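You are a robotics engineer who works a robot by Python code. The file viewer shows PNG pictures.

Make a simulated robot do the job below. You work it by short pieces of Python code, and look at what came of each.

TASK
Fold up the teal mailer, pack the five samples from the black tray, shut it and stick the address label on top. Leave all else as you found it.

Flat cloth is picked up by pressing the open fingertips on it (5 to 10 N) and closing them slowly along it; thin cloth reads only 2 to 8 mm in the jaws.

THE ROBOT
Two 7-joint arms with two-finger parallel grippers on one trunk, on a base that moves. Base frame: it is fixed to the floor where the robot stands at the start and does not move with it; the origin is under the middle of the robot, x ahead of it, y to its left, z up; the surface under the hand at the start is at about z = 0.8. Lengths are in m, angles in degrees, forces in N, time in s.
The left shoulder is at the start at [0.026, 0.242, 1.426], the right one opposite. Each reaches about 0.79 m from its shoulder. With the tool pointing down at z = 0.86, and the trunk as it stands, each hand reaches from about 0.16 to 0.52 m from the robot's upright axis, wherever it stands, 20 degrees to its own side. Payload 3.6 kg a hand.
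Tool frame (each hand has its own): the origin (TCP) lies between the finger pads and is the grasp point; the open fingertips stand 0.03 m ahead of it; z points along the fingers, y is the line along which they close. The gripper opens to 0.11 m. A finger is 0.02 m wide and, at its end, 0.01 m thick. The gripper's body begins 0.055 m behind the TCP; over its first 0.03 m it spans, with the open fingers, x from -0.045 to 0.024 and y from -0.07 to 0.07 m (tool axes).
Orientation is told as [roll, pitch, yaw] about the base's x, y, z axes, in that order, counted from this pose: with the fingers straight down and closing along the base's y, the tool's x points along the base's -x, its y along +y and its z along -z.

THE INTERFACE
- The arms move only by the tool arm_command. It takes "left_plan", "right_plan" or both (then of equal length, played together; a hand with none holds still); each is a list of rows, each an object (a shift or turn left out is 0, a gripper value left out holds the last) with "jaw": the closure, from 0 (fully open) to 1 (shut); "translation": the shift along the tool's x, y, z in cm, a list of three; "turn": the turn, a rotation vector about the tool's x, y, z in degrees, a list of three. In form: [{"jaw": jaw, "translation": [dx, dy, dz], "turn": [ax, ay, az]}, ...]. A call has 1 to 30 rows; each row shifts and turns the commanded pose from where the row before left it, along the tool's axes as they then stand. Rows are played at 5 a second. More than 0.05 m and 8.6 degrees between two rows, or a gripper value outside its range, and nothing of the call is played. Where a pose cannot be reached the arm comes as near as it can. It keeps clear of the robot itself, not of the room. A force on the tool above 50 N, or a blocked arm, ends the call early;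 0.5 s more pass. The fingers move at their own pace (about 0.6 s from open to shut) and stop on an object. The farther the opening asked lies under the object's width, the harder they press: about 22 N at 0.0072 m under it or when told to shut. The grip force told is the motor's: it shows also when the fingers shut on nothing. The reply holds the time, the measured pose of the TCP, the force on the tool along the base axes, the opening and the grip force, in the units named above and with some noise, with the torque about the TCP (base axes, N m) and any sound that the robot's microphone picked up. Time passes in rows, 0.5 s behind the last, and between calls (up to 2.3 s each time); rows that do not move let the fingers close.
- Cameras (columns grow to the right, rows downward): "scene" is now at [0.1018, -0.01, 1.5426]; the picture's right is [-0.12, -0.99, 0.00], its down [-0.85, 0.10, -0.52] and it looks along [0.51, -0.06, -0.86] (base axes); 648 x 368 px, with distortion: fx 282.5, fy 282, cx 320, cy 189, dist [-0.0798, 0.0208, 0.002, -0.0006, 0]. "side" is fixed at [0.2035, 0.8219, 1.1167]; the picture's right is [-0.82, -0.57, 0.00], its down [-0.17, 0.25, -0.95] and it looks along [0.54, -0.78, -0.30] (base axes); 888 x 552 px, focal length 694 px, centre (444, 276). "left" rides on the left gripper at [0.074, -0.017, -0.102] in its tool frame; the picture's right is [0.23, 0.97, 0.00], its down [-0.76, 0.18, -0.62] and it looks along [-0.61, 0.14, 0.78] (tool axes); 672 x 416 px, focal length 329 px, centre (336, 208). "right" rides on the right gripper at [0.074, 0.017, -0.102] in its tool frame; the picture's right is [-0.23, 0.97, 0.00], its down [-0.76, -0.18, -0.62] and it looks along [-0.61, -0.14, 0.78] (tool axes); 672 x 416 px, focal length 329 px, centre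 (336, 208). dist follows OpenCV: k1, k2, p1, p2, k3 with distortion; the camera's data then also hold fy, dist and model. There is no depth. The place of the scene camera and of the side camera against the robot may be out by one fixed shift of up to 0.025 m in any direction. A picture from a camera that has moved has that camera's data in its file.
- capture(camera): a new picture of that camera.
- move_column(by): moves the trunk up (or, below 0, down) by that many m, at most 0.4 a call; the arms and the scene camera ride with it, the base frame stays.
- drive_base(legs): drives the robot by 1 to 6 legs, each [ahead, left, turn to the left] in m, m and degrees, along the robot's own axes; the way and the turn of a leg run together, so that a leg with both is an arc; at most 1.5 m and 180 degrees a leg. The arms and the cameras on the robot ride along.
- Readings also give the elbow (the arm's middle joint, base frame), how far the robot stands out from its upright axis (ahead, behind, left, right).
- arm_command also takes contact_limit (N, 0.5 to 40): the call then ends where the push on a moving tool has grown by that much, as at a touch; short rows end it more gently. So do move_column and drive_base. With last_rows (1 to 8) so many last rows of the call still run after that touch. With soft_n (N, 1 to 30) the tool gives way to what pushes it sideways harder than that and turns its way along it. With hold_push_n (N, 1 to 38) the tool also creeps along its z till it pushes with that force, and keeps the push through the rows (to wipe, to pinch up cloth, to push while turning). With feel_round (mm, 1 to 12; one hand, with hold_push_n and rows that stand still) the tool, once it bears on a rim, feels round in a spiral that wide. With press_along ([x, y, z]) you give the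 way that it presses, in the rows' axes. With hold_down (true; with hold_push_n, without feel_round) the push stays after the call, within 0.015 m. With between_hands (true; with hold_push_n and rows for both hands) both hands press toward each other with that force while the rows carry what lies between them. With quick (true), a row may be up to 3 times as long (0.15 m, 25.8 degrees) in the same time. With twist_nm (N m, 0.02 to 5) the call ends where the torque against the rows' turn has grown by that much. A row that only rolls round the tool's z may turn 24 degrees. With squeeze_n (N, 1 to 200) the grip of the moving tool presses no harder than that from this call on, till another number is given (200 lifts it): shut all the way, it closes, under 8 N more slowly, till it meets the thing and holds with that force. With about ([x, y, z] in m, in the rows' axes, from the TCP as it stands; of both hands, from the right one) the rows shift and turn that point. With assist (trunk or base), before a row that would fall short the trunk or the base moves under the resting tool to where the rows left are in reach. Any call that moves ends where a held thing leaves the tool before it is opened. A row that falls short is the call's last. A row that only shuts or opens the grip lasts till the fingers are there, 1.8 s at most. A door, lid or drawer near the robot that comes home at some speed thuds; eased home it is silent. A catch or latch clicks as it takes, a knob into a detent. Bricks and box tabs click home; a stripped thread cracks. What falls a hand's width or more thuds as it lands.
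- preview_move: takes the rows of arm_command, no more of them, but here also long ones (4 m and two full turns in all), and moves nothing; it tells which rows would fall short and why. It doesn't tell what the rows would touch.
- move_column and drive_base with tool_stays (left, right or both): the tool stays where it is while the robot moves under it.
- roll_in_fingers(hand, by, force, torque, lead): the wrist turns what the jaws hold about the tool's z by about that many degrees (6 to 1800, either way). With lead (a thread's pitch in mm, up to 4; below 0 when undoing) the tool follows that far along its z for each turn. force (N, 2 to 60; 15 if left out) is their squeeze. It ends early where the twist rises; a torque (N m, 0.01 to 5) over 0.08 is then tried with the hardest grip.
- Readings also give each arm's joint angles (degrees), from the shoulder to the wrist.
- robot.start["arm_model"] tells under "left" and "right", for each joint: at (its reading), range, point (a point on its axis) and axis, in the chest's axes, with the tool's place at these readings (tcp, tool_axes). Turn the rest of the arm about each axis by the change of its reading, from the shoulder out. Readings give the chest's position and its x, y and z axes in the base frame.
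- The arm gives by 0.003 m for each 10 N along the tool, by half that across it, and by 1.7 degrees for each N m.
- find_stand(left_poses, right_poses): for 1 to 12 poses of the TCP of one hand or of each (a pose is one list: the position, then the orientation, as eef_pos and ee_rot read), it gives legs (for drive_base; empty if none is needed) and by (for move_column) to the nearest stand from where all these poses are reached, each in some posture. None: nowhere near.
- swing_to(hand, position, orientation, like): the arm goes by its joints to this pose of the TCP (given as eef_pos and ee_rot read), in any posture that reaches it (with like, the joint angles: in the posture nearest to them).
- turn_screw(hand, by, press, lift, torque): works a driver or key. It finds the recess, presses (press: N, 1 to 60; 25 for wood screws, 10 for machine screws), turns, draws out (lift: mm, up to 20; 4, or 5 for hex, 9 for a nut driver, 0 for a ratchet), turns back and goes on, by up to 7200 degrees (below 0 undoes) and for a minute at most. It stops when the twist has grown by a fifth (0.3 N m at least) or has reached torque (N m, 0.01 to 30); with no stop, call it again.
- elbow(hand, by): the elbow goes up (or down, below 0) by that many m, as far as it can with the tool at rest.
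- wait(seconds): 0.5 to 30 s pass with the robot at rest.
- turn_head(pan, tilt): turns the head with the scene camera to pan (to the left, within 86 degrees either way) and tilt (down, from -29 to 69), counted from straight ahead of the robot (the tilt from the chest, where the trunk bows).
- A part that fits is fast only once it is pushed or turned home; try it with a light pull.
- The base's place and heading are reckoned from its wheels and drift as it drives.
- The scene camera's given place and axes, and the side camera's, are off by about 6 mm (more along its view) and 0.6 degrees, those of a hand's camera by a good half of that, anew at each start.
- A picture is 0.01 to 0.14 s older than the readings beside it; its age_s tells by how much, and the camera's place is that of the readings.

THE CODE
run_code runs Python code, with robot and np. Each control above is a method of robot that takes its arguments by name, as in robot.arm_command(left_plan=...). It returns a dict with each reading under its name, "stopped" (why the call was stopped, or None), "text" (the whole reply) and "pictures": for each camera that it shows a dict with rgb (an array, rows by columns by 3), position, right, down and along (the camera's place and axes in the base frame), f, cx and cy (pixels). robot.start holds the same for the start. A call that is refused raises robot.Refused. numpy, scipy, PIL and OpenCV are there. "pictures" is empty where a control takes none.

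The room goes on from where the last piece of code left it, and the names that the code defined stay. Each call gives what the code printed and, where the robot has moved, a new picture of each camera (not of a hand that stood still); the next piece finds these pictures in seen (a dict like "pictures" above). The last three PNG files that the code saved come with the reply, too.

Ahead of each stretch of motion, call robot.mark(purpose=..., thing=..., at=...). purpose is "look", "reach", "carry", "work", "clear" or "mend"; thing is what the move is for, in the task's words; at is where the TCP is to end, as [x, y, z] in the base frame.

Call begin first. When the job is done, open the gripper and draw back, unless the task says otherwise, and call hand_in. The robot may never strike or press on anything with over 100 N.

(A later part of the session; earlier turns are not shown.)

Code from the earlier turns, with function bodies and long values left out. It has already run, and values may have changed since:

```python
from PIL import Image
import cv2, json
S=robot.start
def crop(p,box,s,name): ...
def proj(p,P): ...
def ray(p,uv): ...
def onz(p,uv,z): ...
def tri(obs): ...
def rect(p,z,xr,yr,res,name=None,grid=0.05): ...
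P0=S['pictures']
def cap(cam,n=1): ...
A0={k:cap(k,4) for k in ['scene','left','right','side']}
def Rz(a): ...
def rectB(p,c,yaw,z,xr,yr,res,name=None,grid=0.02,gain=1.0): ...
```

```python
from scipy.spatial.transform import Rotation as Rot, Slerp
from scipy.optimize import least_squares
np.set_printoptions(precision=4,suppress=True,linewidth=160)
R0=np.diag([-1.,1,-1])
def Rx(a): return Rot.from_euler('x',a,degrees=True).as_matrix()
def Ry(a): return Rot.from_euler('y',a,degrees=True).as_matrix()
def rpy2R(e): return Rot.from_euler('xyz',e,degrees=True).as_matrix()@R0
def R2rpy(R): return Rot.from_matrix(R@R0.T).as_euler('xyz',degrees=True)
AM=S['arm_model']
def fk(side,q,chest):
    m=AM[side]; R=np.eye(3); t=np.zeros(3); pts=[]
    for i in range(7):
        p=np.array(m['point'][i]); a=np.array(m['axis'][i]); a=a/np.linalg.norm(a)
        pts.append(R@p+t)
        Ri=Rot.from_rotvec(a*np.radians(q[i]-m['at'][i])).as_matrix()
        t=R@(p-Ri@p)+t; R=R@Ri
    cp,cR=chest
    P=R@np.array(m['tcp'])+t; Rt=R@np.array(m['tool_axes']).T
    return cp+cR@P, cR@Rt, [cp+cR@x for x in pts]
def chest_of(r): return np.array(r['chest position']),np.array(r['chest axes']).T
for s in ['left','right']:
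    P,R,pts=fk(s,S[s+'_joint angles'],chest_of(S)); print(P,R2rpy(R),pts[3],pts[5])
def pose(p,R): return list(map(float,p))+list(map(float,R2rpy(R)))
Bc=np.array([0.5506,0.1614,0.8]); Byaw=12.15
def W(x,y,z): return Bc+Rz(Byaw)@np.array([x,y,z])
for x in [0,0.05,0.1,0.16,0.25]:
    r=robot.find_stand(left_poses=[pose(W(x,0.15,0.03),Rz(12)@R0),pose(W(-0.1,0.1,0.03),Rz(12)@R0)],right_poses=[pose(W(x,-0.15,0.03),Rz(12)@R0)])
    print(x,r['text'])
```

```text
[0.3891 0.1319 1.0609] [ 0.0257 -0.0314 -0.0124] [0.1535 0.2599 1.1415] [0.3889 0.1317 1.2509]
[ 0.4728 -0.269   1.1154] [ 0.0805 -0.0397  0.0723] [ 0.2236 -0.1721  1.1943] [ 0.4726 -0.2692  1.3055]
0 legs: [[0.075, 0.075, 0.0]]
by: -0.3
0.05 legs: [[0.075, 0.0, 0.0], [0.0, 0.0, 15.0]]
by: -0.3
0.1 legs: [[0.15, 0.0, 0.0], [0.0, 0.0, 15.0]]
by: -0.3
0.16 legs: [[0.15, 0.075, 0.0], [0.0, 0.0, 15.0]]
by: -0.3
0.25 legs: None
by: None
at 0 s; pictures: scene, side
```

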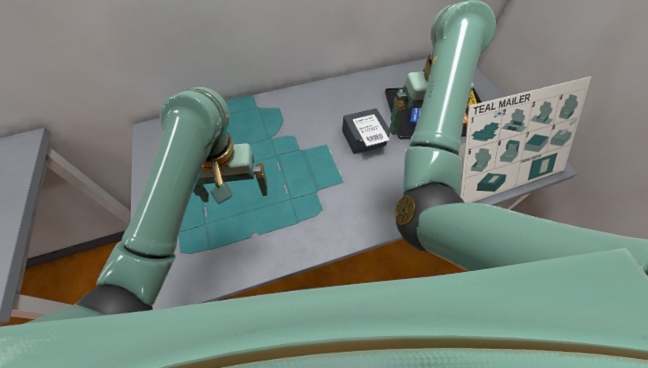

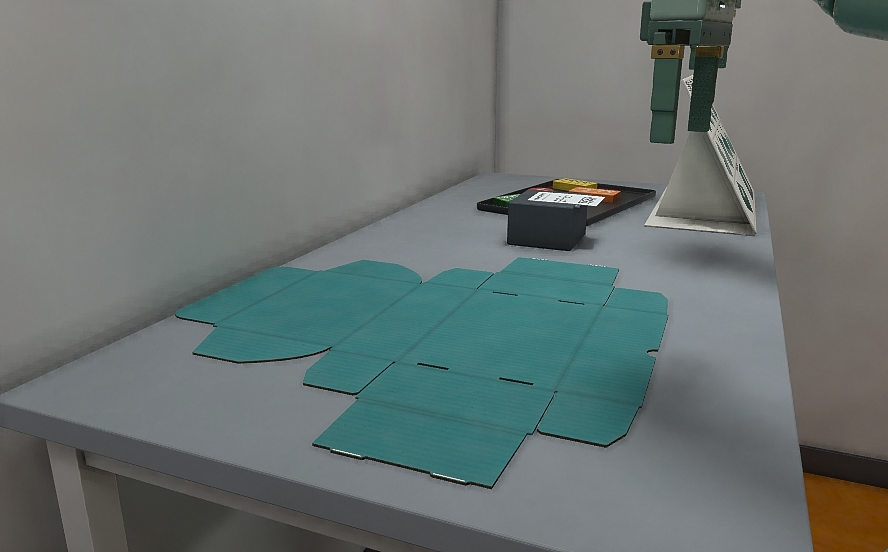

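```python
def fkq(side,q):
    m=AM[side]; R=np.eye(3); t=np.zeros(3); pts=[]; axs=[]
    for i in range(7):
        p=m['_p'][i]; a=m['_a'][i]
        pts.append(R@p+t); axs.append(R@a)
        th=np.radians(q[i]-m['at'][i]); K=m['_K'][i]
        Ri=np.eye(3)+np.sin(th)*K+(1-np.cos(th))*K@K
        t=R@(p-Ri@p)+t; R=R@Ri
    return R@m['_t']+t, R@m['_R'], np.array(pts), np.array(axs)
for s in AM:
    m=AM[s]; m['_p']=np.array(m['point']); a=np.array(m['axis']); m['_a']=a/np.linalg.norm(a,axis=1)[:,None]
    m['_K']=[np.array([[0,-v[2],v[1]],[v[2],0,-v[0]],[-v[1],v[0],0]]) for v in m['_a']]
    m['_t']=np.array(m['tcp']); U,_,V=np.linalg.svd(np.array(m['tool_axes']).T); m['_R']=U@V; m['_lim']=np.array(m['range'])
def ik(side,P,R,chest,q0,it=60):
    cp,cR=chest; Pt=cR.T@(P-cp); Rt=cR.T@R; q=np.array(q0,float); lim=AM[side]['_lim']; lo=lim[:,0]+2; hi=lim[:,1]-2
    for k in range(it):
        p,Rr,pts,axs=fkq(side,q)
        e=np.r_[Pt-p,0.2*Rot.from_matrix(Rt@Rr.T).as_rotvec()]
        if np.linalg.norm(e)<2e-4: break
        J=np.vstack([np.cross(axs,p-pts).T,0.2*axs.T])
        w=np.ones(7)
        for _ in range(3):
            Jw=J*w; dq=w*(Jw.T@np.linalg.solve(Jw@Jw.T+1e-4*np.eye(6),e))
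            bad=((q<=lo+1e-6)&(dq<0))|((q>=hi-1e-6)&(dq>0))
            if not bad.any(): break
            w[bad]=0
        dq=np.degrees(dq); dq*=min(1,15/max(1e-9,np.abs(dq).max()))
        q=np.clip(q+dq,lo,hi)
    return q,np.linalg.norm(e),cp+cR@pts[3]
q0=S['left_joint angles']
for drop in [0.1,0.15,0.2,0.25,0.3]:
    ch=(np.array([0.006,0,1.429-drop]),np.eye(3))
    print('drop',drop)
    for y in [0.3,0.15,0,-0.1]:
        ok=[]
        for x in np.arange(0.2,0.7,0.02):
            q,e,el=ik('left',np.array([x,y,0.83]),R0,ch,q0)
            if e<1e-3: ok.append(round(x,2))
        print('  y',y,ok[:1],ok[-1:],len(ok))
```

```text
drop 0.1
  y 0.3 [np.float64(0.2)] [np.float64(0.54)] 18
  y 0.15 [np.float64(0.2)] [np.float64(0.52)] 17
  y 0 [np.float64(0.2)] [np.float64(0.48)] 15
  y -0.1 [np.float64(0.2)] [np.float64(0.4)] 11
drop 0.15
  y 0.3 [np.float64(0.2)] [np.float64(0.56)] 19
  y 0.15 [np.float64(0.2)] [np.float64(0.56)] 19
  y 0 [np.float64(0.2)] [np.float64(0.5)] 16
  y -0.1 [np.float64(0.2)] [np.float64(0.44)] 13
drop 0.2
  y 0.3 [np.float64(0.2)] [np.float64(0.58)] 20
  y 0.15 [np.float64(0.2)] [np.float64(0.58)] 20
  y 0 [np.float64(0.2)] [np.float64(0.52)] 17
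  y -0.1 [np.float64(0.2)] [np.float64(0.46)] 14
drop 0.25
  y 0.3 [np.float64(0.22)] [np.float64(0.6)] 20
  y 0.15 [np.float64(0.2)] [np.float64(0.6)] 21
  y 0 [np.float64(0.2)] [np.float64(0.54)] 18
  y -0.1 [np.float64(0.2)] [np.float64(0.48)] 15
drop 0.3
  y 0.3 [np.float64(0.26)] [np.float64(0.6)] 18
  y 0.15 [np.float64(0.24)] [np.float64(0.6)] 19
  y 0 [np.float64(0.2)] [np.float64(0.56)] 19
  y -0.1 [np.float64(0.2)] [np.float64(0.5)] 16
at 0 s; pictures: none, as the robot has not moved
```

```python
def show(r,keys=('eef_pos','ee_rot','force','moment','grip_width','finger_force')):
    print('t',r.get('time'),'stopped:',r['stopped'])
    for s in ['left','right']:
        print(' ',s,*[f"{k}={r.get(s+'_'+k)}" for k in keys])
    for l in r['text'].split('\n'):
        if not any(l.startswith(k) for k in ['time','left_','right_','trunk','robot x','stands','chest','head pan']): print('  >',l)
robot.mark(purpose='reach',thing='teal mailer',at=[0.36,0.25,0.88])
r=robot.drive_base(legs=[[0.022,0.043,12.2]]); print(r['text'])
r=robot.move_column(by=-0.18); print(r['text'])
LAST=r
```

```text
time: 1.3
left_eef_pos: [0.3719, 0.2538, 1.0619]
left_ee_rot: [0.1, 0.0, 11.8]
left_force: [0.4, 0.3, -0.3]
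left_moment: [0.04, -0.04, 0.05]
left_grip_width: 0.11
left_finger_force: 0.1
left_joint angles: [20.4, 5.7, -25.8, 103.3, 88.5, -163.0, 103.6]
left_elbow: [0.1143, 0.3336, 1.1414]
right_eef_pos: [0.5349, -0.1226, 1.1174]
right_ee_rot: [0.1, -0.1, 11.8]
right_force: [0.0, 0.2, -0.4]
right_moment: [0.0, -0.02, 0.01]
right_grip_width: 0.1099
right_finger_force: 0.0
right_joint angles: [36.5, -14.9, 22.0, 90.3, 79.3, 162.5, 82.8]
right_elbow: [0.2713, -0.0759, 1.1935]
trunk travel left (down, up): [-0.54, 0.223]
robot x, y, heading: [0.017, 0.0457, 12.0]
stands out: [0.523, 0.303, 0.319, 0.341]
chest position: [0.023, 0.0427, 1.4286]
chest axes: [[0.9785, 0.2056, -0.0166], [-0.2056, 0.9786, 0.0013], [0.0165, 0.0021, 0.9999]]
head pan, tilt: [-6.9, 58.9]
time: 4.0
left_eef_pos: [0.371, 0.2532, 0.8835]
left_ee_rot: [0.0, 0.0, 11.7]
left_force: [0.2, 0.1, -0.2]
left_moment: [-0.01, 0.01, 0.0]
left_grip_width: 0.11
left_finger_force: 0.1
left_joint angles: [51.1, 33.3, -68.8, 110.2, 93.8, -118.4, 107.9]
left_elbow: [0.1923, 0.4807, 1.0564]
right_eef_pos: [0.5382, -0.1226, 0.9185]
right_ee_rot: [-0.2, 2.5, 11.8]
right_force: [-0.5, -0.3, 0.0]
right_moment: [-0.03, 0.0, 0.02]
right_grip_width: 0.1099
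right_finger_force: 0.0
right_joint angles: [37.7, -17.8, 24.4, 94.2, 74.4, 163.4, 78.1]
right_elbow: [0.2813, -0.0611, 1.0046]
trunk travel left (down, up): [-0.36, 0.403]
robot x, y, heading: [0.017, 0.0457, 11.9]
stands out: [0.537, 0.303, 0.459, 0.34]
chest position: [0.0516, 0.0533, 1.2482]
chest axes: [[0.9739, 0.2039, -0.0993], [-0.2049, 0.9788, 0.0001], [0.0972, 0.0202, 0.9951]]
head pan, tilt: [-6.8, 58.9]
at 4 s; pictures: scene, right, left, side
```

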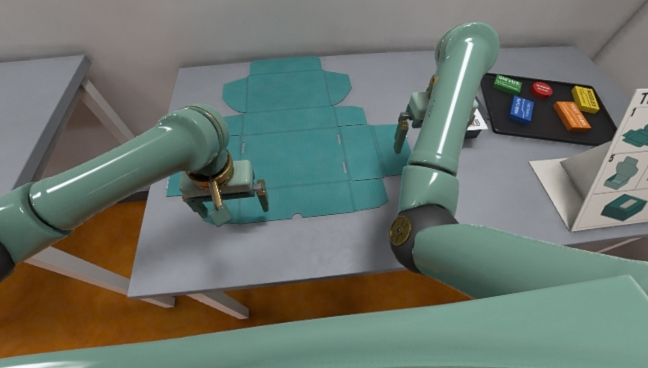

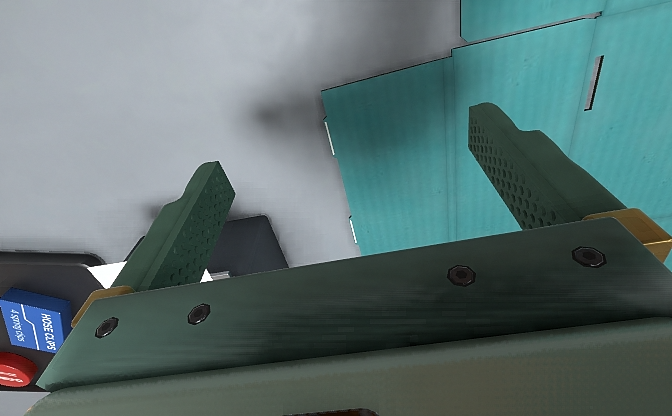

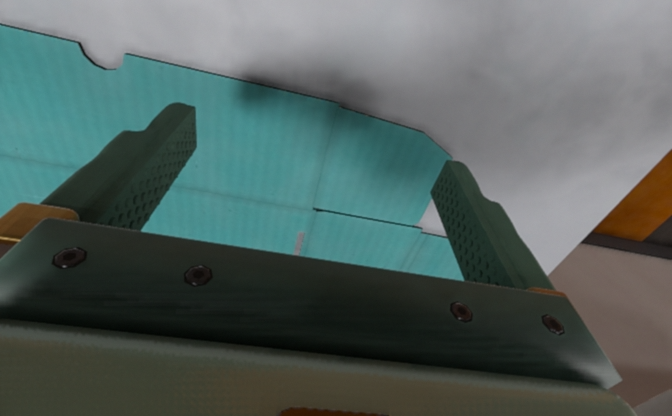

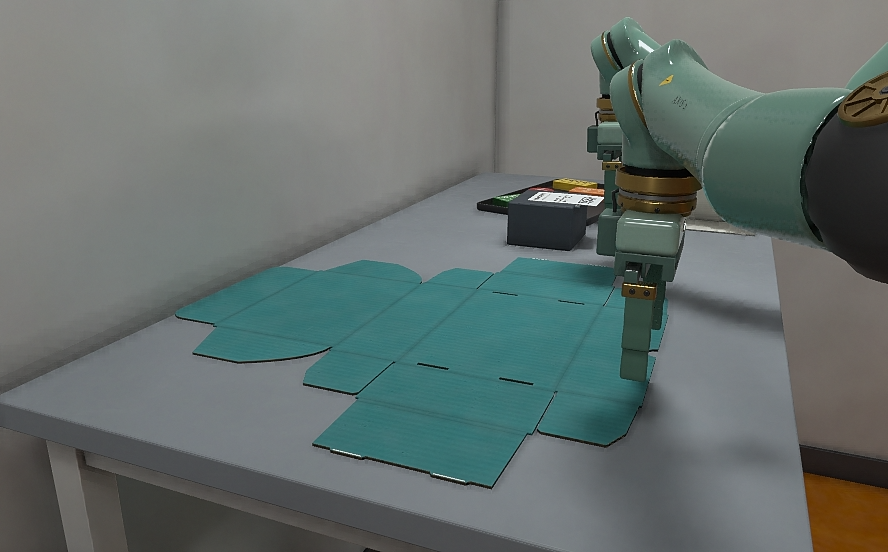

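```python
A1={k:cap(k,3) for k in ['scene','left','right','side']}
# blank model (x toward lid, y left), metres
def blank_lines():
    L=[]
    def poly(pts): 
        for a,b in zip(pts[:-1],pts[1:]): L.append((a,b))
    for s in [1,-1]:
        poly([(-.1655,0),(-.1655,s*.1255),(-.160,s*.180),(-.147,s*.205),(-.087,s*.205),(-.087,s*.1255),(-.1655,s*.1255)])
        poly([(.1655,0),(.1655,s*.1255),(.160,s*.180),(.147,s*.205),(.087,s*.205),(.087,s*.1255),(.1655,s*.1255)])
        poly([(-.0845,0),(-.0845,s*.1275),(.0845,s*.1275),(.0845,0)])
        poly([(-.0855,s*.210),(.0855,s*.210)]); poly([(-.0815,s*.216),(.0815,s*.216),(.0785,s*.2955),(-.0785,s*.2955),(-.0815,s*.216)])
        for t in [1,-1]: poly([(t*.028,s*.120),(t*.062,s*.120),(t*.062,s*.125),(t*.028,s*.125),(t*.028,s*.120)])
        poly([(.1655,s*.1195),(.332,s*.1195),(.332,0)]); poly([(.332,s*.114),(.410,s*.114),(.410,0)])
        poly([(.1655,s*.1195),(.18,s*.155),(.205,s*.175),(.238,s*.193),(.30,s*.193),(.325,s*.1195)])
    return L
def overlay(p,segs,name,s=2,box=None,col=(255,0,0)):
    im=cv2.resize(p['rgb'],None,fx=s,fy=s,interpolation=cv2.INTER_CUBIC)
    for a,b in segs:
        pts=proj(p,np.linspace(a,b,6))
        if (pts[:,0]<-3000).any(): continue
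        cv2.polylines(im,[np.round(((pts+0.5)*s-0.5)*16).astype(np.int32)],False,col,1,cv2.LINE_AA,4)
    if box: im=im[int(box[1]*s):int(box[3]*s),int(box[0]*s):int(box[2]*s)]
    Image.fromarray(im).save(name)
segs=[(W(*a,0.003),W(*b,0.003)) for a,b in blank_lines()]
overlay(A1['left'],segs,'a.png');overlay(A1['right'],segs,'b.png')
crop(A1['scene'],(440,40,648,200),6,'c.png')
```

```text
at 4 s; pictures: a.png, b.png, c.png
```

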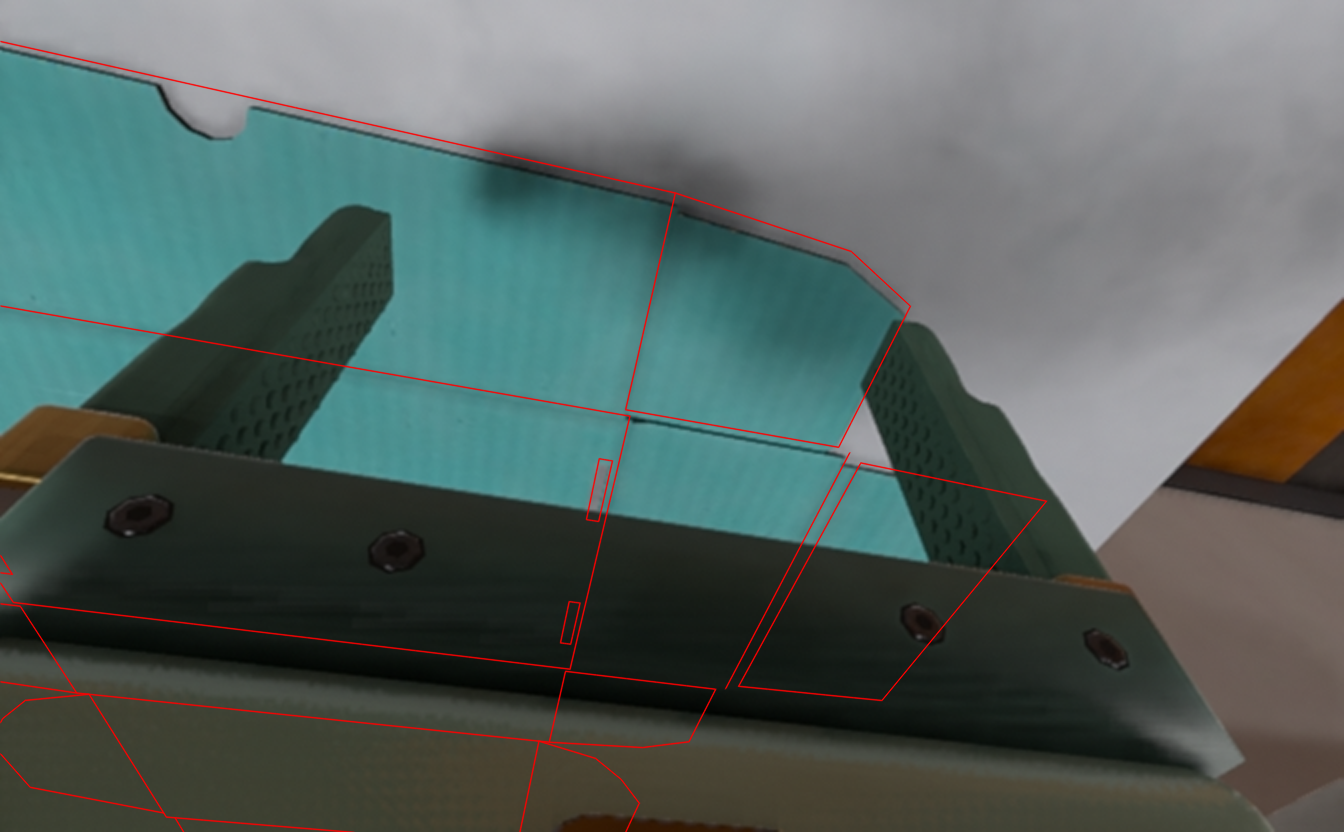

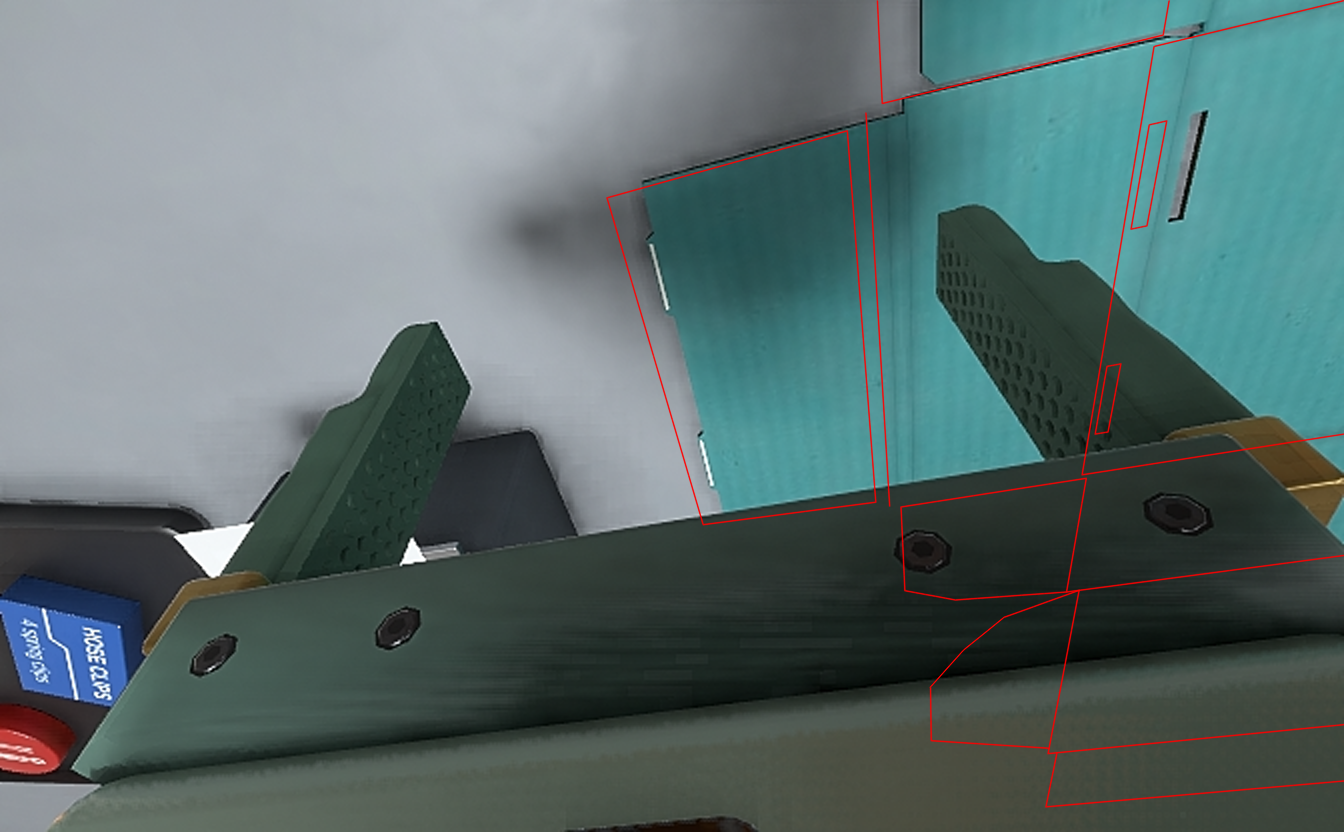

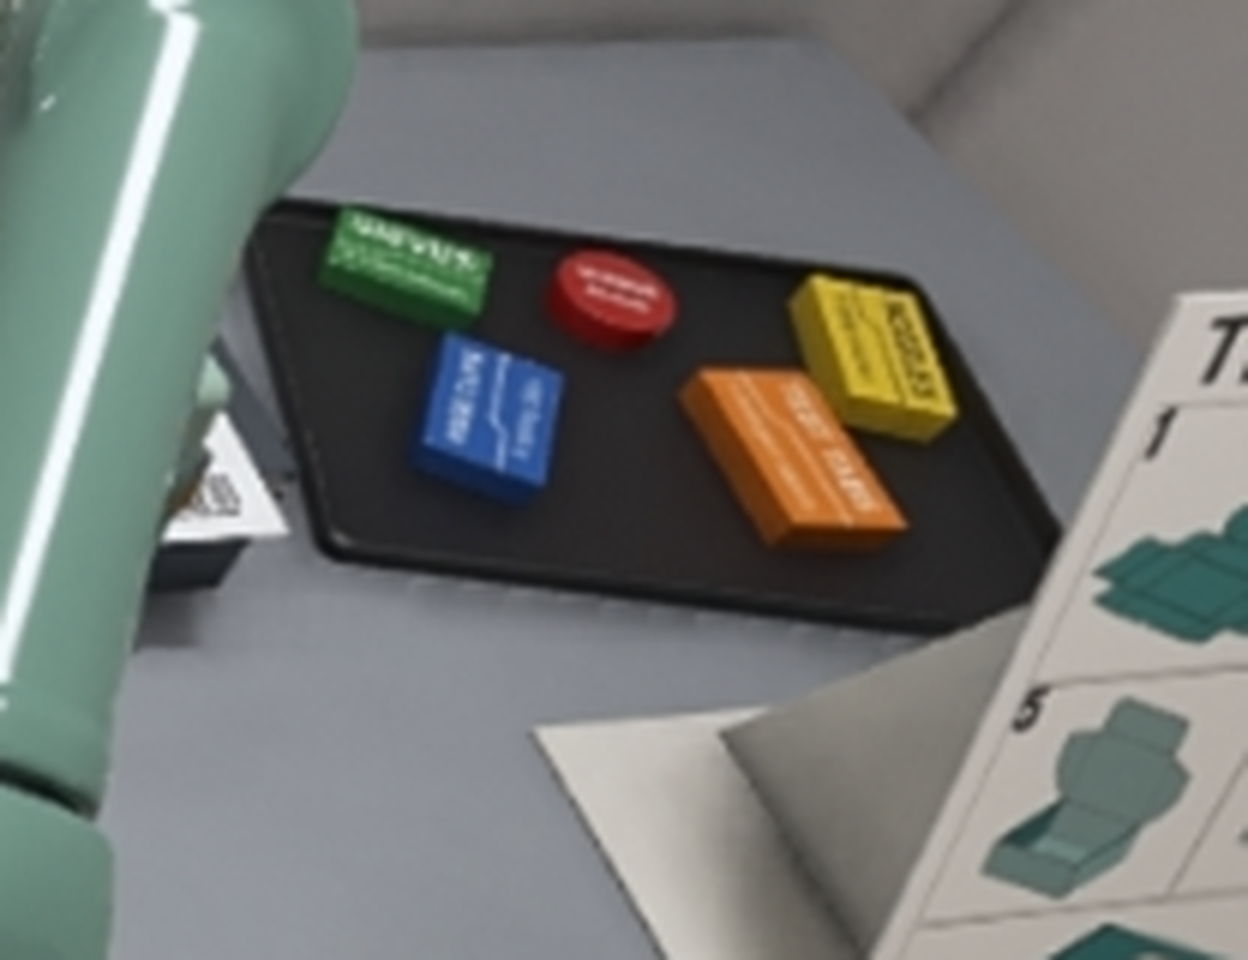

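```python
def tool(r,s): return np.array(r[s+'_eef_pos']),rpy2R(r[s+'_ee_rot'])
for s in ['left','right']:
    P,R=tool(LAST,s)
    print(s,'cam in tool',R.T@(A1[s]['position']-P))
    for y in [-0.055,0.055]:
        for x in [0.01,-0.01]:
            print(x,y,proj(A1[s],P+R@np.array([x,y,0.03])))
def gcrop(p,box,s,name,step=10,gain=1.0):
    rgb=p['rgb'] if isinstance(p,dict) else p
    im=cv2.resize(rgb[box[1]:box[3],box[0]:box[2]],None,fx=s,fy=s,interpolation=cv2.INTER_CUBIC)
    im=np.clip(im.astype(float)*gain,0,255).astype(np.uint8)
    for u in range(-(-box[0]//step)*step,box[2],step):
        c=int((u-box[0])*s); cv2.putText(im,str(u),(c-10,10),0,0.35,(255,255,0),1)
        for v in range(-(-box[1]//step)*step,box[3],step):
            cv2.circle(im,(c,int((v-box[1])*s)),1,(255,0,0),-1)
    for v in range(-(-box[1]//step)*step,box[3],step): cv2.putText(im,str(v),(0,int((v-box[1])*s)+4),0,0.35,(255,255,0),1)
    Image.fromarray(im).save(name)
gcrop(A1['left'],(60,20,500,270),3,'a.png',20,1.3)
gcrop(A1['right'],(180,0,620,260),3,'b.png',20,1.3)
gcrop(A1['side'],(570,0,888,420),3,'c.png',20,1.3)
```

```text
left cam in tool [ 0.073  -0.0178 -0.1019]
0.01 -0.055 [[213.399  108.9406]]
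-0.01 -0.055 [[213.3053 150.8883]]
0.01 0.055 [[458.5821 161.7029]]
-0.01 0.055 [[440.3277 195.7354]]
right cam in tool [ 0.074   0.0194 -0.1018]
0.01 -0.055 [[210.704  164.4634]]
-0.01 -0.055 [[228.9465 198.1949]]
0.01 0.055 [[454.2503 113.0311]]
-0.01 0.055 [[454.5755 154.4418]]
at 4 s; pictures: a.png, b.png, c.png
```

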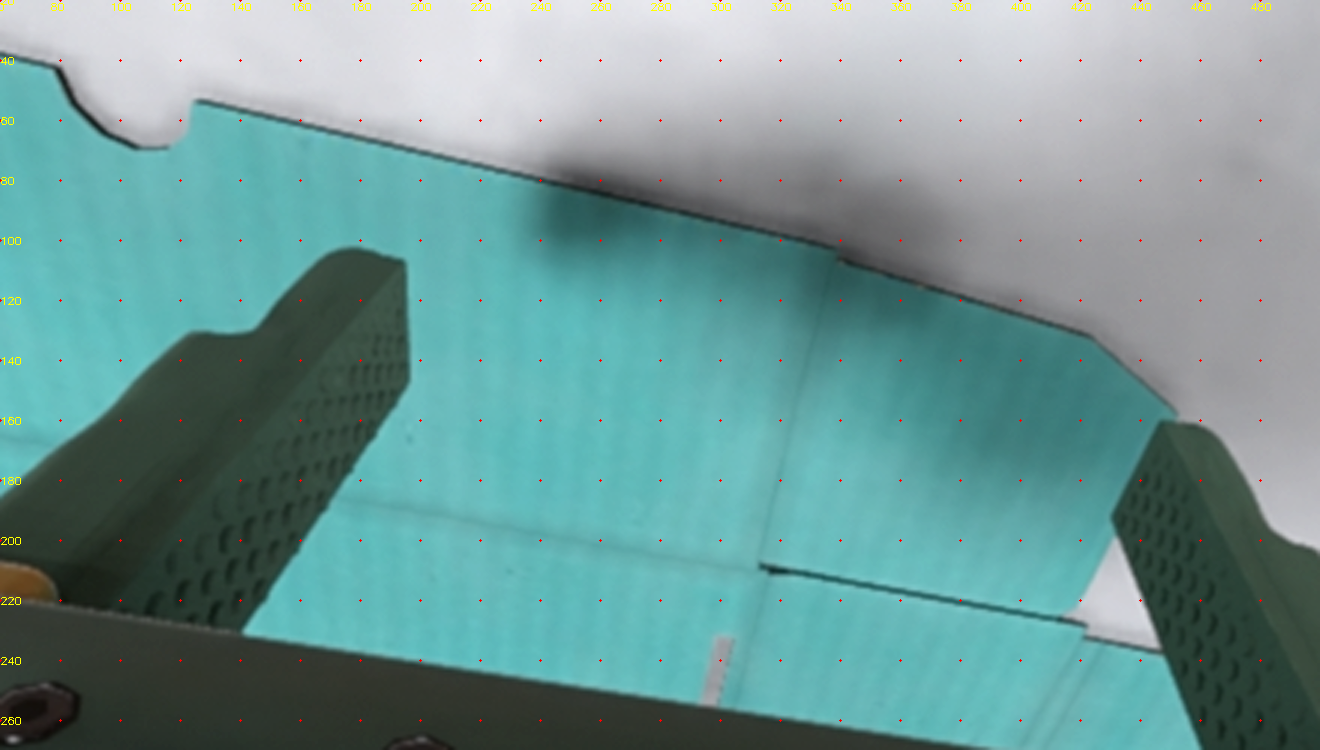

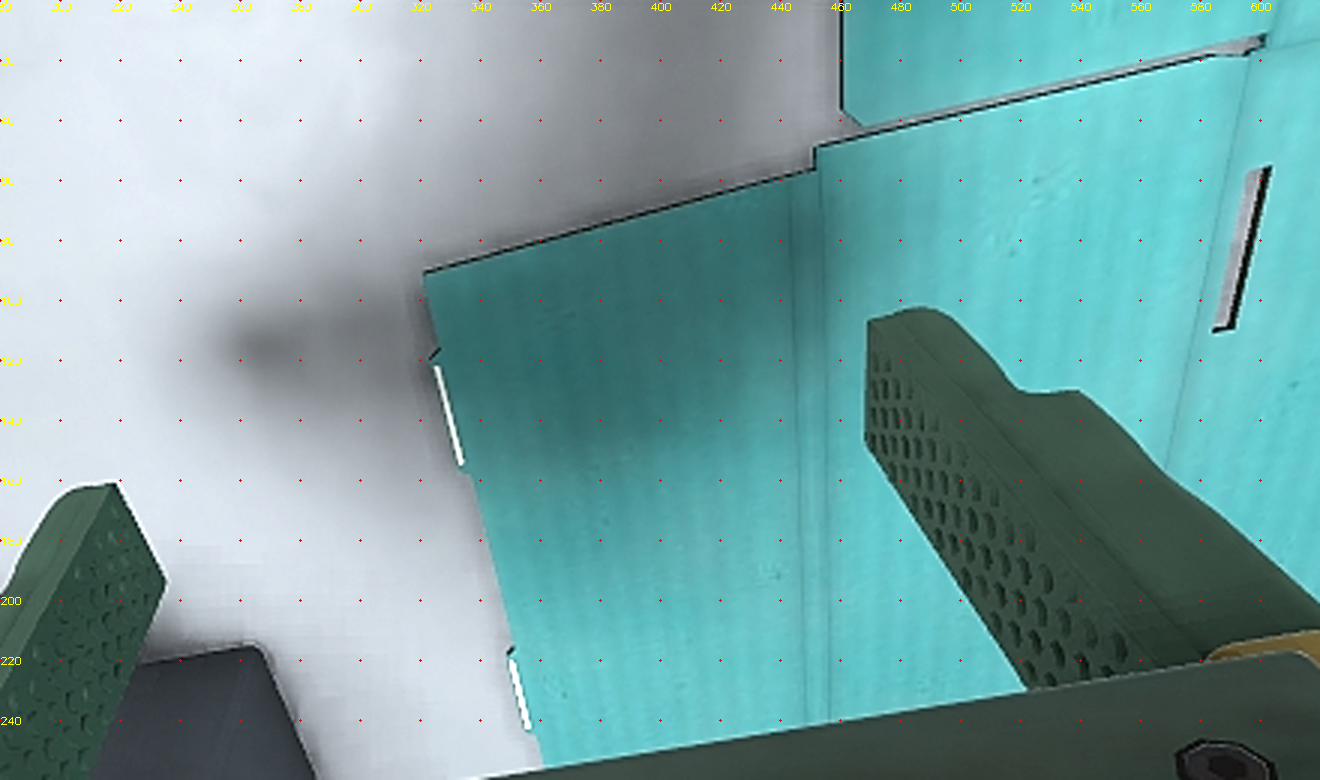

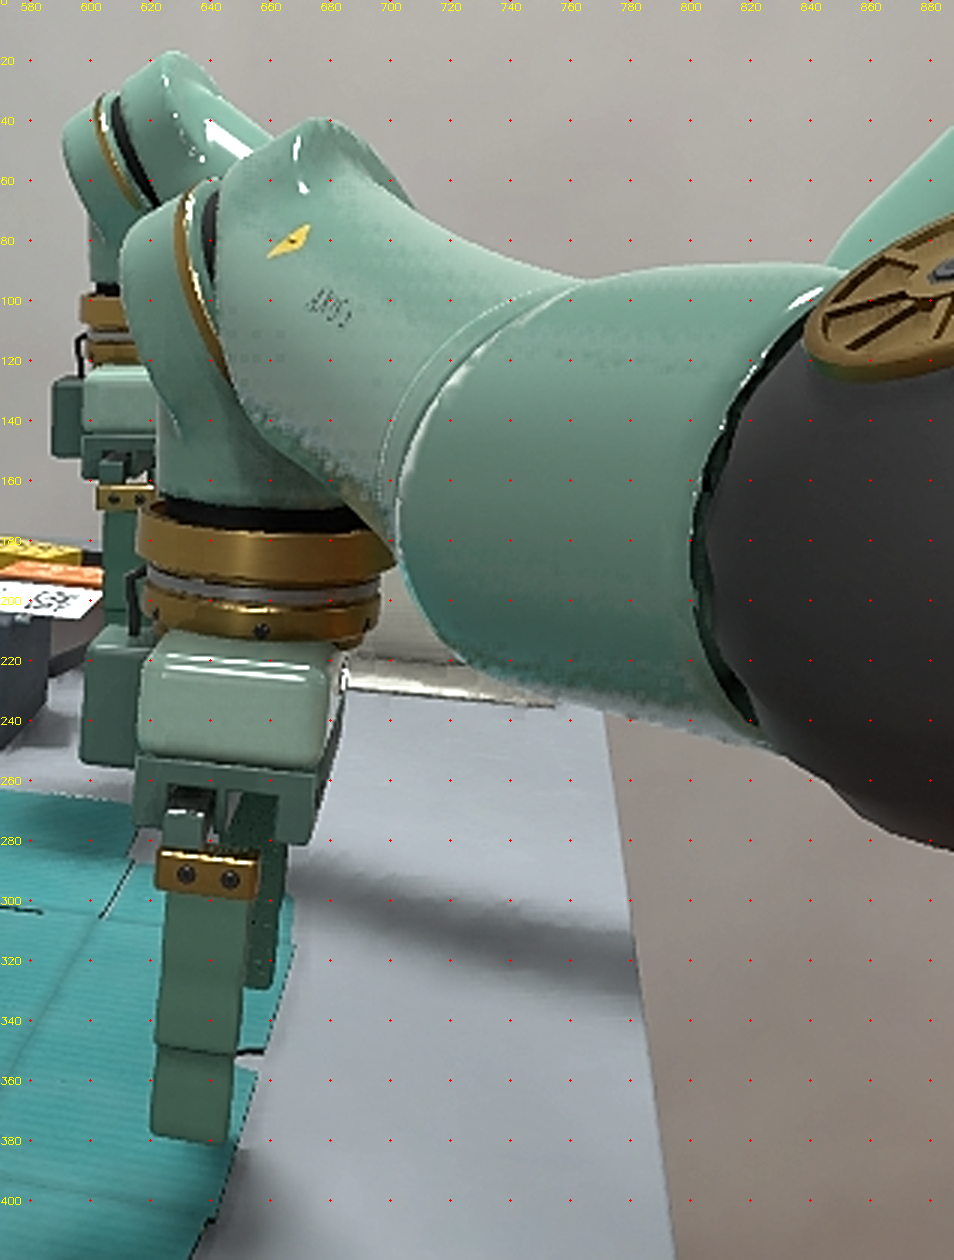

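```python
rectB(A1['scene'],(0.583,0.170),12,0.8,(-0.32,0.46),(-0.34,0.40),0.0005,'a.png',gain=1.2)
r=robot.capture(camera='left'); print(r.keys()); print(r['text'])
```

```text
dict_keys(['stopped', 'text', 'taken', 'pictures'])
taken
at 4 s; pictures: a.png
```

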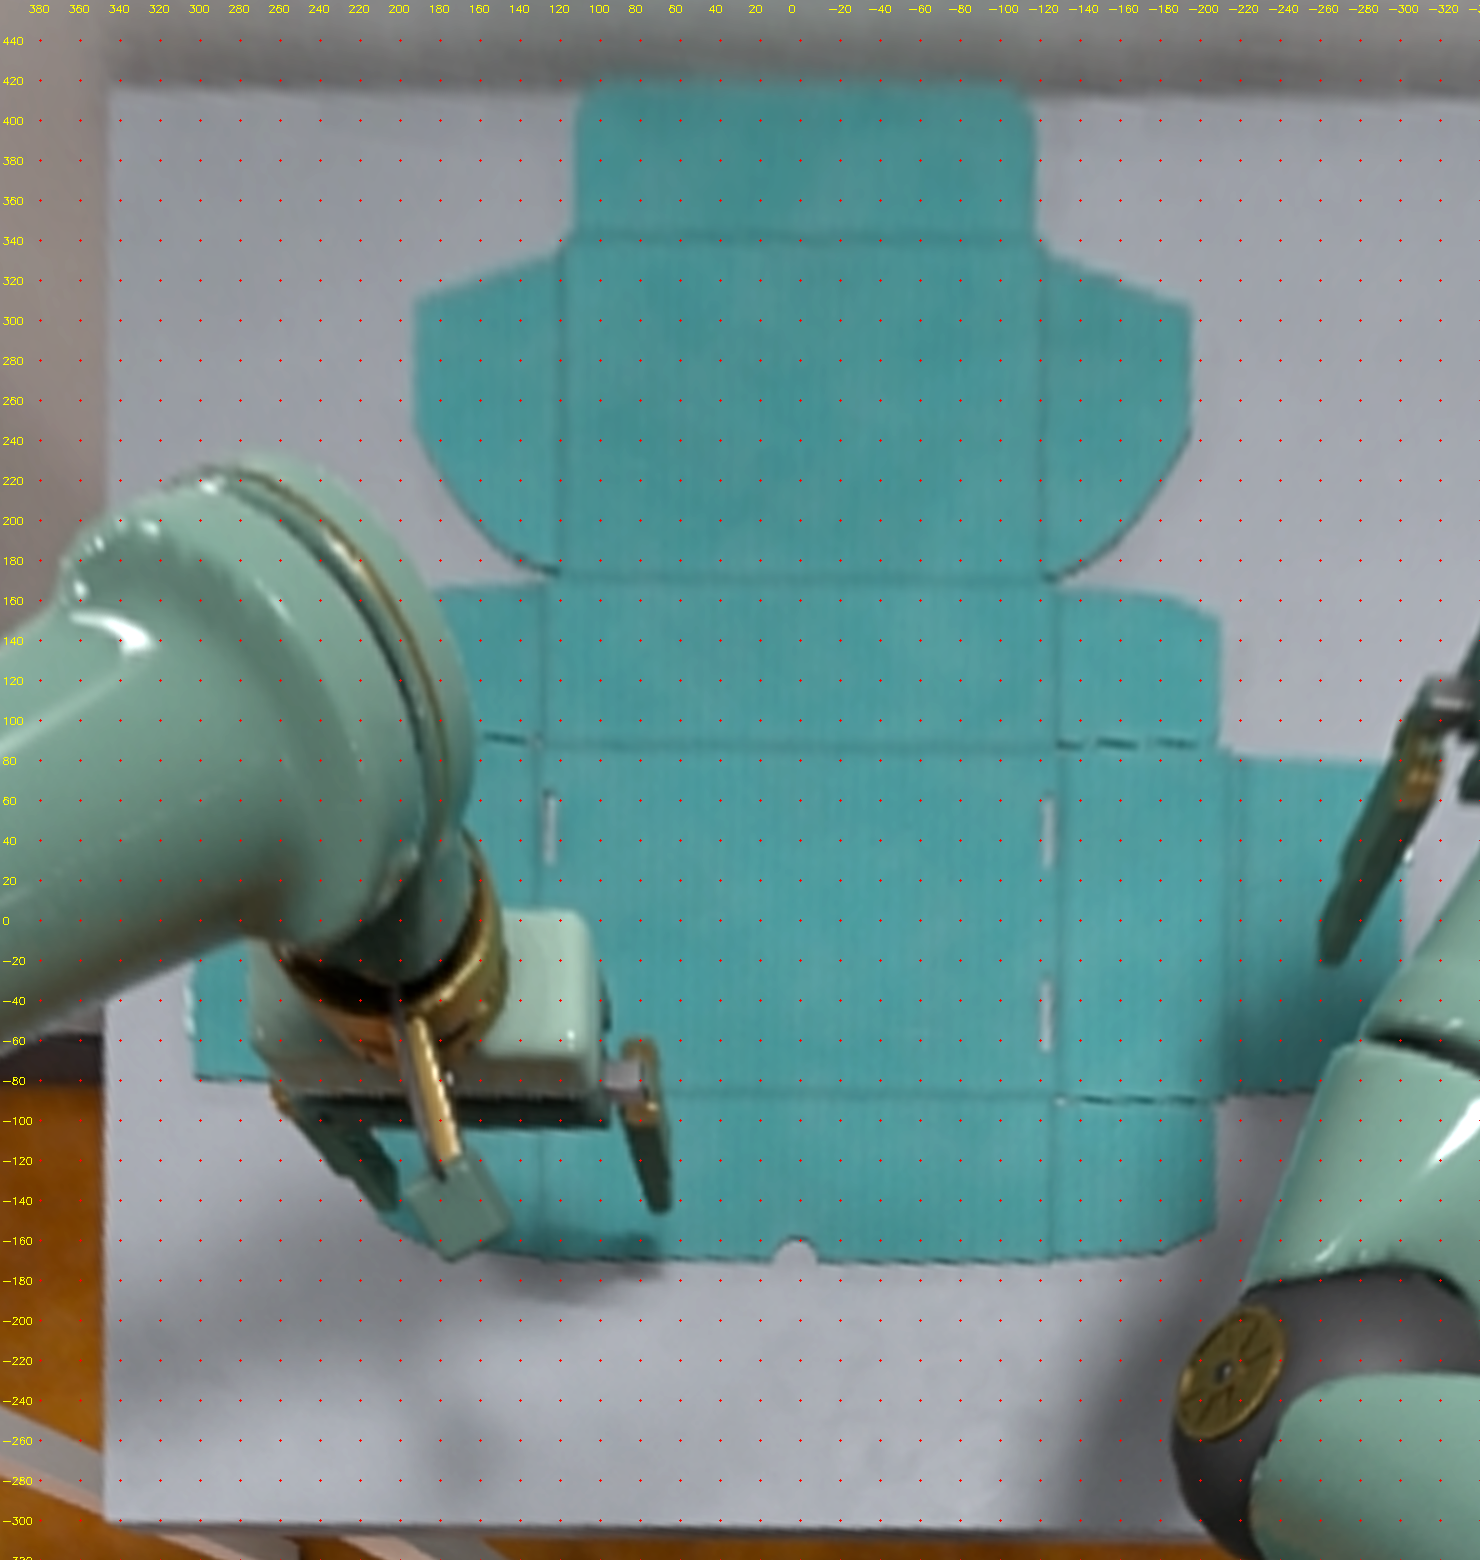

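```python
def camR(p): return np.stack([p['right'],p['down'],p['along']],1)
def corr(p,c):
    q=dict(p); R=camR(p); U,_,V=np.linalg.svd(R); R=U@V
    q['position']=p['position']+R@c[:3]; R=R@Rot.from_rotvec(c[3:6]).as_matrix()
    q['right'],q['down'],q['along']=R.T; return q
def movecam(p,o):
    q=dict(p); M=Rz(np.degrees(o[2])); q['position']=M@p['position']+np.array([o[0],o[1],0])
    for k in ['right','down','along']: q[k]=M@p[k]
    return q
def fromrect(p,c,x1,y1,col,row):
    Pw=Rz(12)@np.array([x1-0.0005*(row-0.5),y1-0.0005*(col-0.5),0])+np.array([c[0],c[1],0.8]); return proj(p,Pw)[0]+0.5
F0={'fw':(-.1655,.1255),'ch1':(-.160,.180),'ch2':(-.147,.205),'iw':(.0785,.2955),'ow':(.0855,.210),'slot':(.045,.1225),'notch':(-.1655,.011),'df1':(.30,.193),'df2':(.238,.193),'tc':(.332,.114),'lc':(.1665,.121),'s1':(.062,.120),'s2':(.028,.120),'s3':(.028,.125),'s4':(.062,.125),'fc':(.0845,.1275)}
OB=[]
def add(cam,p,old,name,sx,sy,uv): OB.append((cam,p,old,name,sx,sy,np.array(uv,float)))
for n,sx,sy,c in [('fw',1,1,(388,652)),('fw',1,-1,(890,652.5)),('ch1',1,1,(280,641)),('ch2',1,1,(230,616)),('ch1',1,-1,(1001,641)),('ch2',1,-1,(1051,615)),('iw',-1,1,(52,480)),('iw',1,1,(52,169)),('iw',-1,-1,(1233,479)),('ow',-1,1,(220,494)),('ow',-1,-1,(1061,493)),('ow',1,-1,(1061,151)),('slot',1,1,(396.5,233)),('slot',-1,1,(395.5,411)),('slot',1,-1,(884.5,231)),('slot',-1,-1,(884,410.5)),('notch',1,1,(617,653)),('notch',1,-1,(661,653))]:
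    add('left',A0['left'],1,n,sx,sy,fromrect(A0['left'],(0.551,0.163),0.16,0.32,*c))
for n,sx,sy,c in [('fw',1,1,(536,1262)),('fw',1,-1,(1062,1260)),('iw',-1,1,(186,1085)),('iw',1,1,(186,761)),('iw',-1,-1,(1428,1075)),('iw',1,-1,(1430,752)),('slot',1,1,(547,828)),('slot',-1,1,(547,1012)),('slot',1,-1,(1060,824)),('slot',-1,-1,(1060,1010)),('ch1',1,1,(420,1250)),('ch2',1,1,(373,1226)),('ch1',1,-1,(1185,1248)),('ch2',1,-1,(1236,1222)),('ch1',-1,1,(426,591)),('ch2',-1,1,(375,618)),('ch1',-1,-1,(1190,585)),('ch2',-1,-1,(1240,608)),('df1',1,1,(408,303)),('df2',1,1,(408,430)),('df1',1,-1,(1208,290)),('tc',1,1,(570,232)),('tc',1,-1,(1040,229)),('lc',1,1,(556,575)),('lc',1,-1,(1050,572)),('ow',-1,1,(362,1099)),('ow',1,1,(362,745))]:
    add('side',A0['side'],0,n,sx,sy,fromrect(A0['side'],(0.579,0.138),0.46,0.40,*c))
for n,sx,sy,c in [('fw',1,-1,(1052,1262)),('iw',-1,1,(195,1076)),('slot',1,1,(550,827)),('slot',1,-1,(1048,830)),('slot',-1,-1,(1046,1016)),('ch1',1,-1,(1162,1252)),('ch2',1,-1,(1214,1226)),('ch1',-1,-1,(1170,596)),('ch2',-1,-1,(1220,620)),('df1',1,1,(415,300)),('df2',1,1,(415,428)),('df1',1,-1,(1192,308)),('df2',1,-1,(1192,432)),('tc',1,1,(574,234)),('tc',1,-1,(1034,238)),('lc',1,1,(560,576)),('lc',1,-1,(1046,581)),('notch',1,1,(773,1261)),('notch',1,-1,(818,1261)),('ow',1,-1,(1230,748)),('ow',-1,-1,(1224,1099))]:
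    add('scene',A1['scene'],0,n,sx,sy,fromrect(A1['scene'],(0.583,0.170),0.46,0.40,*c))
for n,sx,sy,c in [('fw',1,1,(339,102.5)),('notch',1,1,(125.5,53.5)),('notch',1,-1,(79,42.5)),('ch1',1,1,(424,132)),('ch2',1,1,(452,157)),('ow',-1,1,(422,228.5)),('s1',-1,1,(299,232)),('s4',-1,1,(304.5,233))]: add('left',A1['left'],0,n,sx,sy,c)
for n,sx,sy,c in [('iw',-1,-1,(321.5,91)),('ow',-1,-1,(451.5,49.5)),('s1',-1,-1,(603.5,55.5)),('s2',-1,-1,(591.5,110)),('s3',-1,-1,(584.5,111)),('s4',-1,-1,(596,57))]: add('right',A1['right'],0,n,sx,sy,c)
FING={'left':[((0.01,-0.055),(195,106.5)),((-0.01,-0.055),(196.5,146.5)),((0.01,0.055),(447.5,160.5)),((-0.01,0.055),(431,192))],'right':[((0.01,-0.055),(218,161)),((-0.01,-0.055),(235.5,194)),((0.01,0.055),(469.5,106.5)),((-0.01,0.055),(468,146.5))]}
MOUNT={}
for s in ['left','right']:
    P,R=tool(S,s); p=S['pictures'][s]; MOUNT[s]=(R.T@(p['position']-P),R.T@camR(p)); print(s,MOUNT[s])
def toolcam(s):
    t,R=MOUNT[s]; return dict(position=t,right=R[:,0],down=R[:,1],along=R[:,2],f=329.4,cx=336.,cy=208.)
names=list(F0); cams=['left','right','scene','side']
def unpack(v):
    C={k:v[6*i:6*i+6] for i,k in enumerate(cams)}; o=v[24:27]; b=v[27:31]; fz=v[31:33]
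    F={n:np.array(F0[n])+v[33+2*i:35+2*i] for i,n in enumerate(names)}; return C,o,b,fz,F
def res(v,pr=False):
    C,o,b,fz,F=unpack(v); out=[]
    for cam,p,old,n,sx,sy,uv in OB:
        q=corr(p,C[cam]); q=movecam(q,o) if old else q
        X=np.array([.5506+b[0],.1614+b[1],.803+b[2]])+Rz(12.15+np.degrees(b[3]))@np.array([F[n][0]*sx,F[n][1]*sy,0])
        e=proj(q,X)[0]-uv; out+=list(e/0.7)
        if pr and np.abs(e).max()>1: print(cam,old,n,sx,sy,e)
    for s in FING:
        q=corr(toolcam(s),C[s])
        for (x,y),uv in FING[s]:
            e=proj(q,[x*(1+fz[1]),y,0.03+fz[0]])[0]-uv; out+=list(e/0.7)
            if pr: print(s,'finger',e)
    for s in ['left','right']: out+=list(C[s][:3]/0.003)+list(C[s][3:]/0.005)
    for s in ['scene','side']: out+=list(C[s][:3]/0.02)+list(C[s][3:]/0.01)
    out+=list(o/np.array([.004,.004,.005]))+[b[2]/0.01,fz[0]/0.001,fz[1]/0.05]+list(v[33:]/0.005)
    return np.array(out)
sol=least_squares(res,np.zeros(33+2*len(names))); res(sol.x,True)
CAL,o,b,fz,FE=unpack(sol.x); print(CAL,o,b,fz); print({k:np.round(v*1000,1) for k,v in FE.items()})
print(np.sqrt(np.diag(np.linalg.inv(sol.jac.T@sol.jac)))[24:40])
```

```text
left (array([ 0.0749, -0.018 , -0.1006]), array([[ 0.2286, -0.7607, -0.6075],
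       [ 0.9735,  0.1783,  0.1432],
       [-0.0006, -0.6242,  0.7812]]))
right (array([ 0.0741,  0.019 , -0.1013]), array([[-0.2258, -0.7622, -0.6067],
       [ 0.9742, -0.1764, -0.1409],
       [ 0.0005, -0.6229,  0.7823]]))
side 0 iw -1 -1 [1.0166 0.2565]
left finger [0.1862 0.1769]
left finger [0.054  0.5121]
left finger [-0.113  -0.6866]
left finger [-0.1012  0.374 ]
right finger [0.0553 0.2012]
right finger [-0.2553 -0.5058]
right finger [-0.4268 -0.094 ]
right finger [0.4726 0.0926]
{'left': array([0.0051, 0.0034, 0.0033, 0.002 , 0.0031, 0.0052]), 'right': array([-0.0035,  0.0017,  0.0034, -0.0041, -0.0042,  0.0046]), 'scene': array([-0.0025,  0.0159, -0.0002, -0.0076, -0.0008,  0.0001]), 'side': array([-0.0036,  0.0084, -0.0088, -0.007 ,  0.0107,  0.0033])} [ 0.0009  0.0011 -0.0062] [ 0.0041  0.0076 -0.0034 -0.0123] [-0.0004 -0.0706]
{'fw': array([-165.2,  125.7]), 'ch1': array([-159.3,  180.6]), 'ch2': array([-147.1,  204.9]), 'iw': array([ 78.5, 295.1]), 'ow': array([ 85.5, 210.3]), 'slot': array([ 44.6, 122. ]), 'notch': array([-165.3,   11.1]), 'df1': array([298.9, 189.3]), 'df2': array([237.4, 189.4]), 'tc': array([331.3, 112.4]), 'lc': array([166.5, 118.4]), 's1': array([ 61.1, 119.6]), 's2': array([ 26. , 119.2]), 's3': array([ 26.3, 123.7]), 's4': array([ 61.1, 123.9]), 'fc': array([ 84.5, 127.5])}
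[0.0008 0.001  0.0021 0.0006 0.0003 0.001  0.0016 0.0009 0.0119 0.0005 0.0004 0.0005 0.0004 0.0005 0.0004 0.0004]
at 4 s; pictures: none, as the robot has not moved
```

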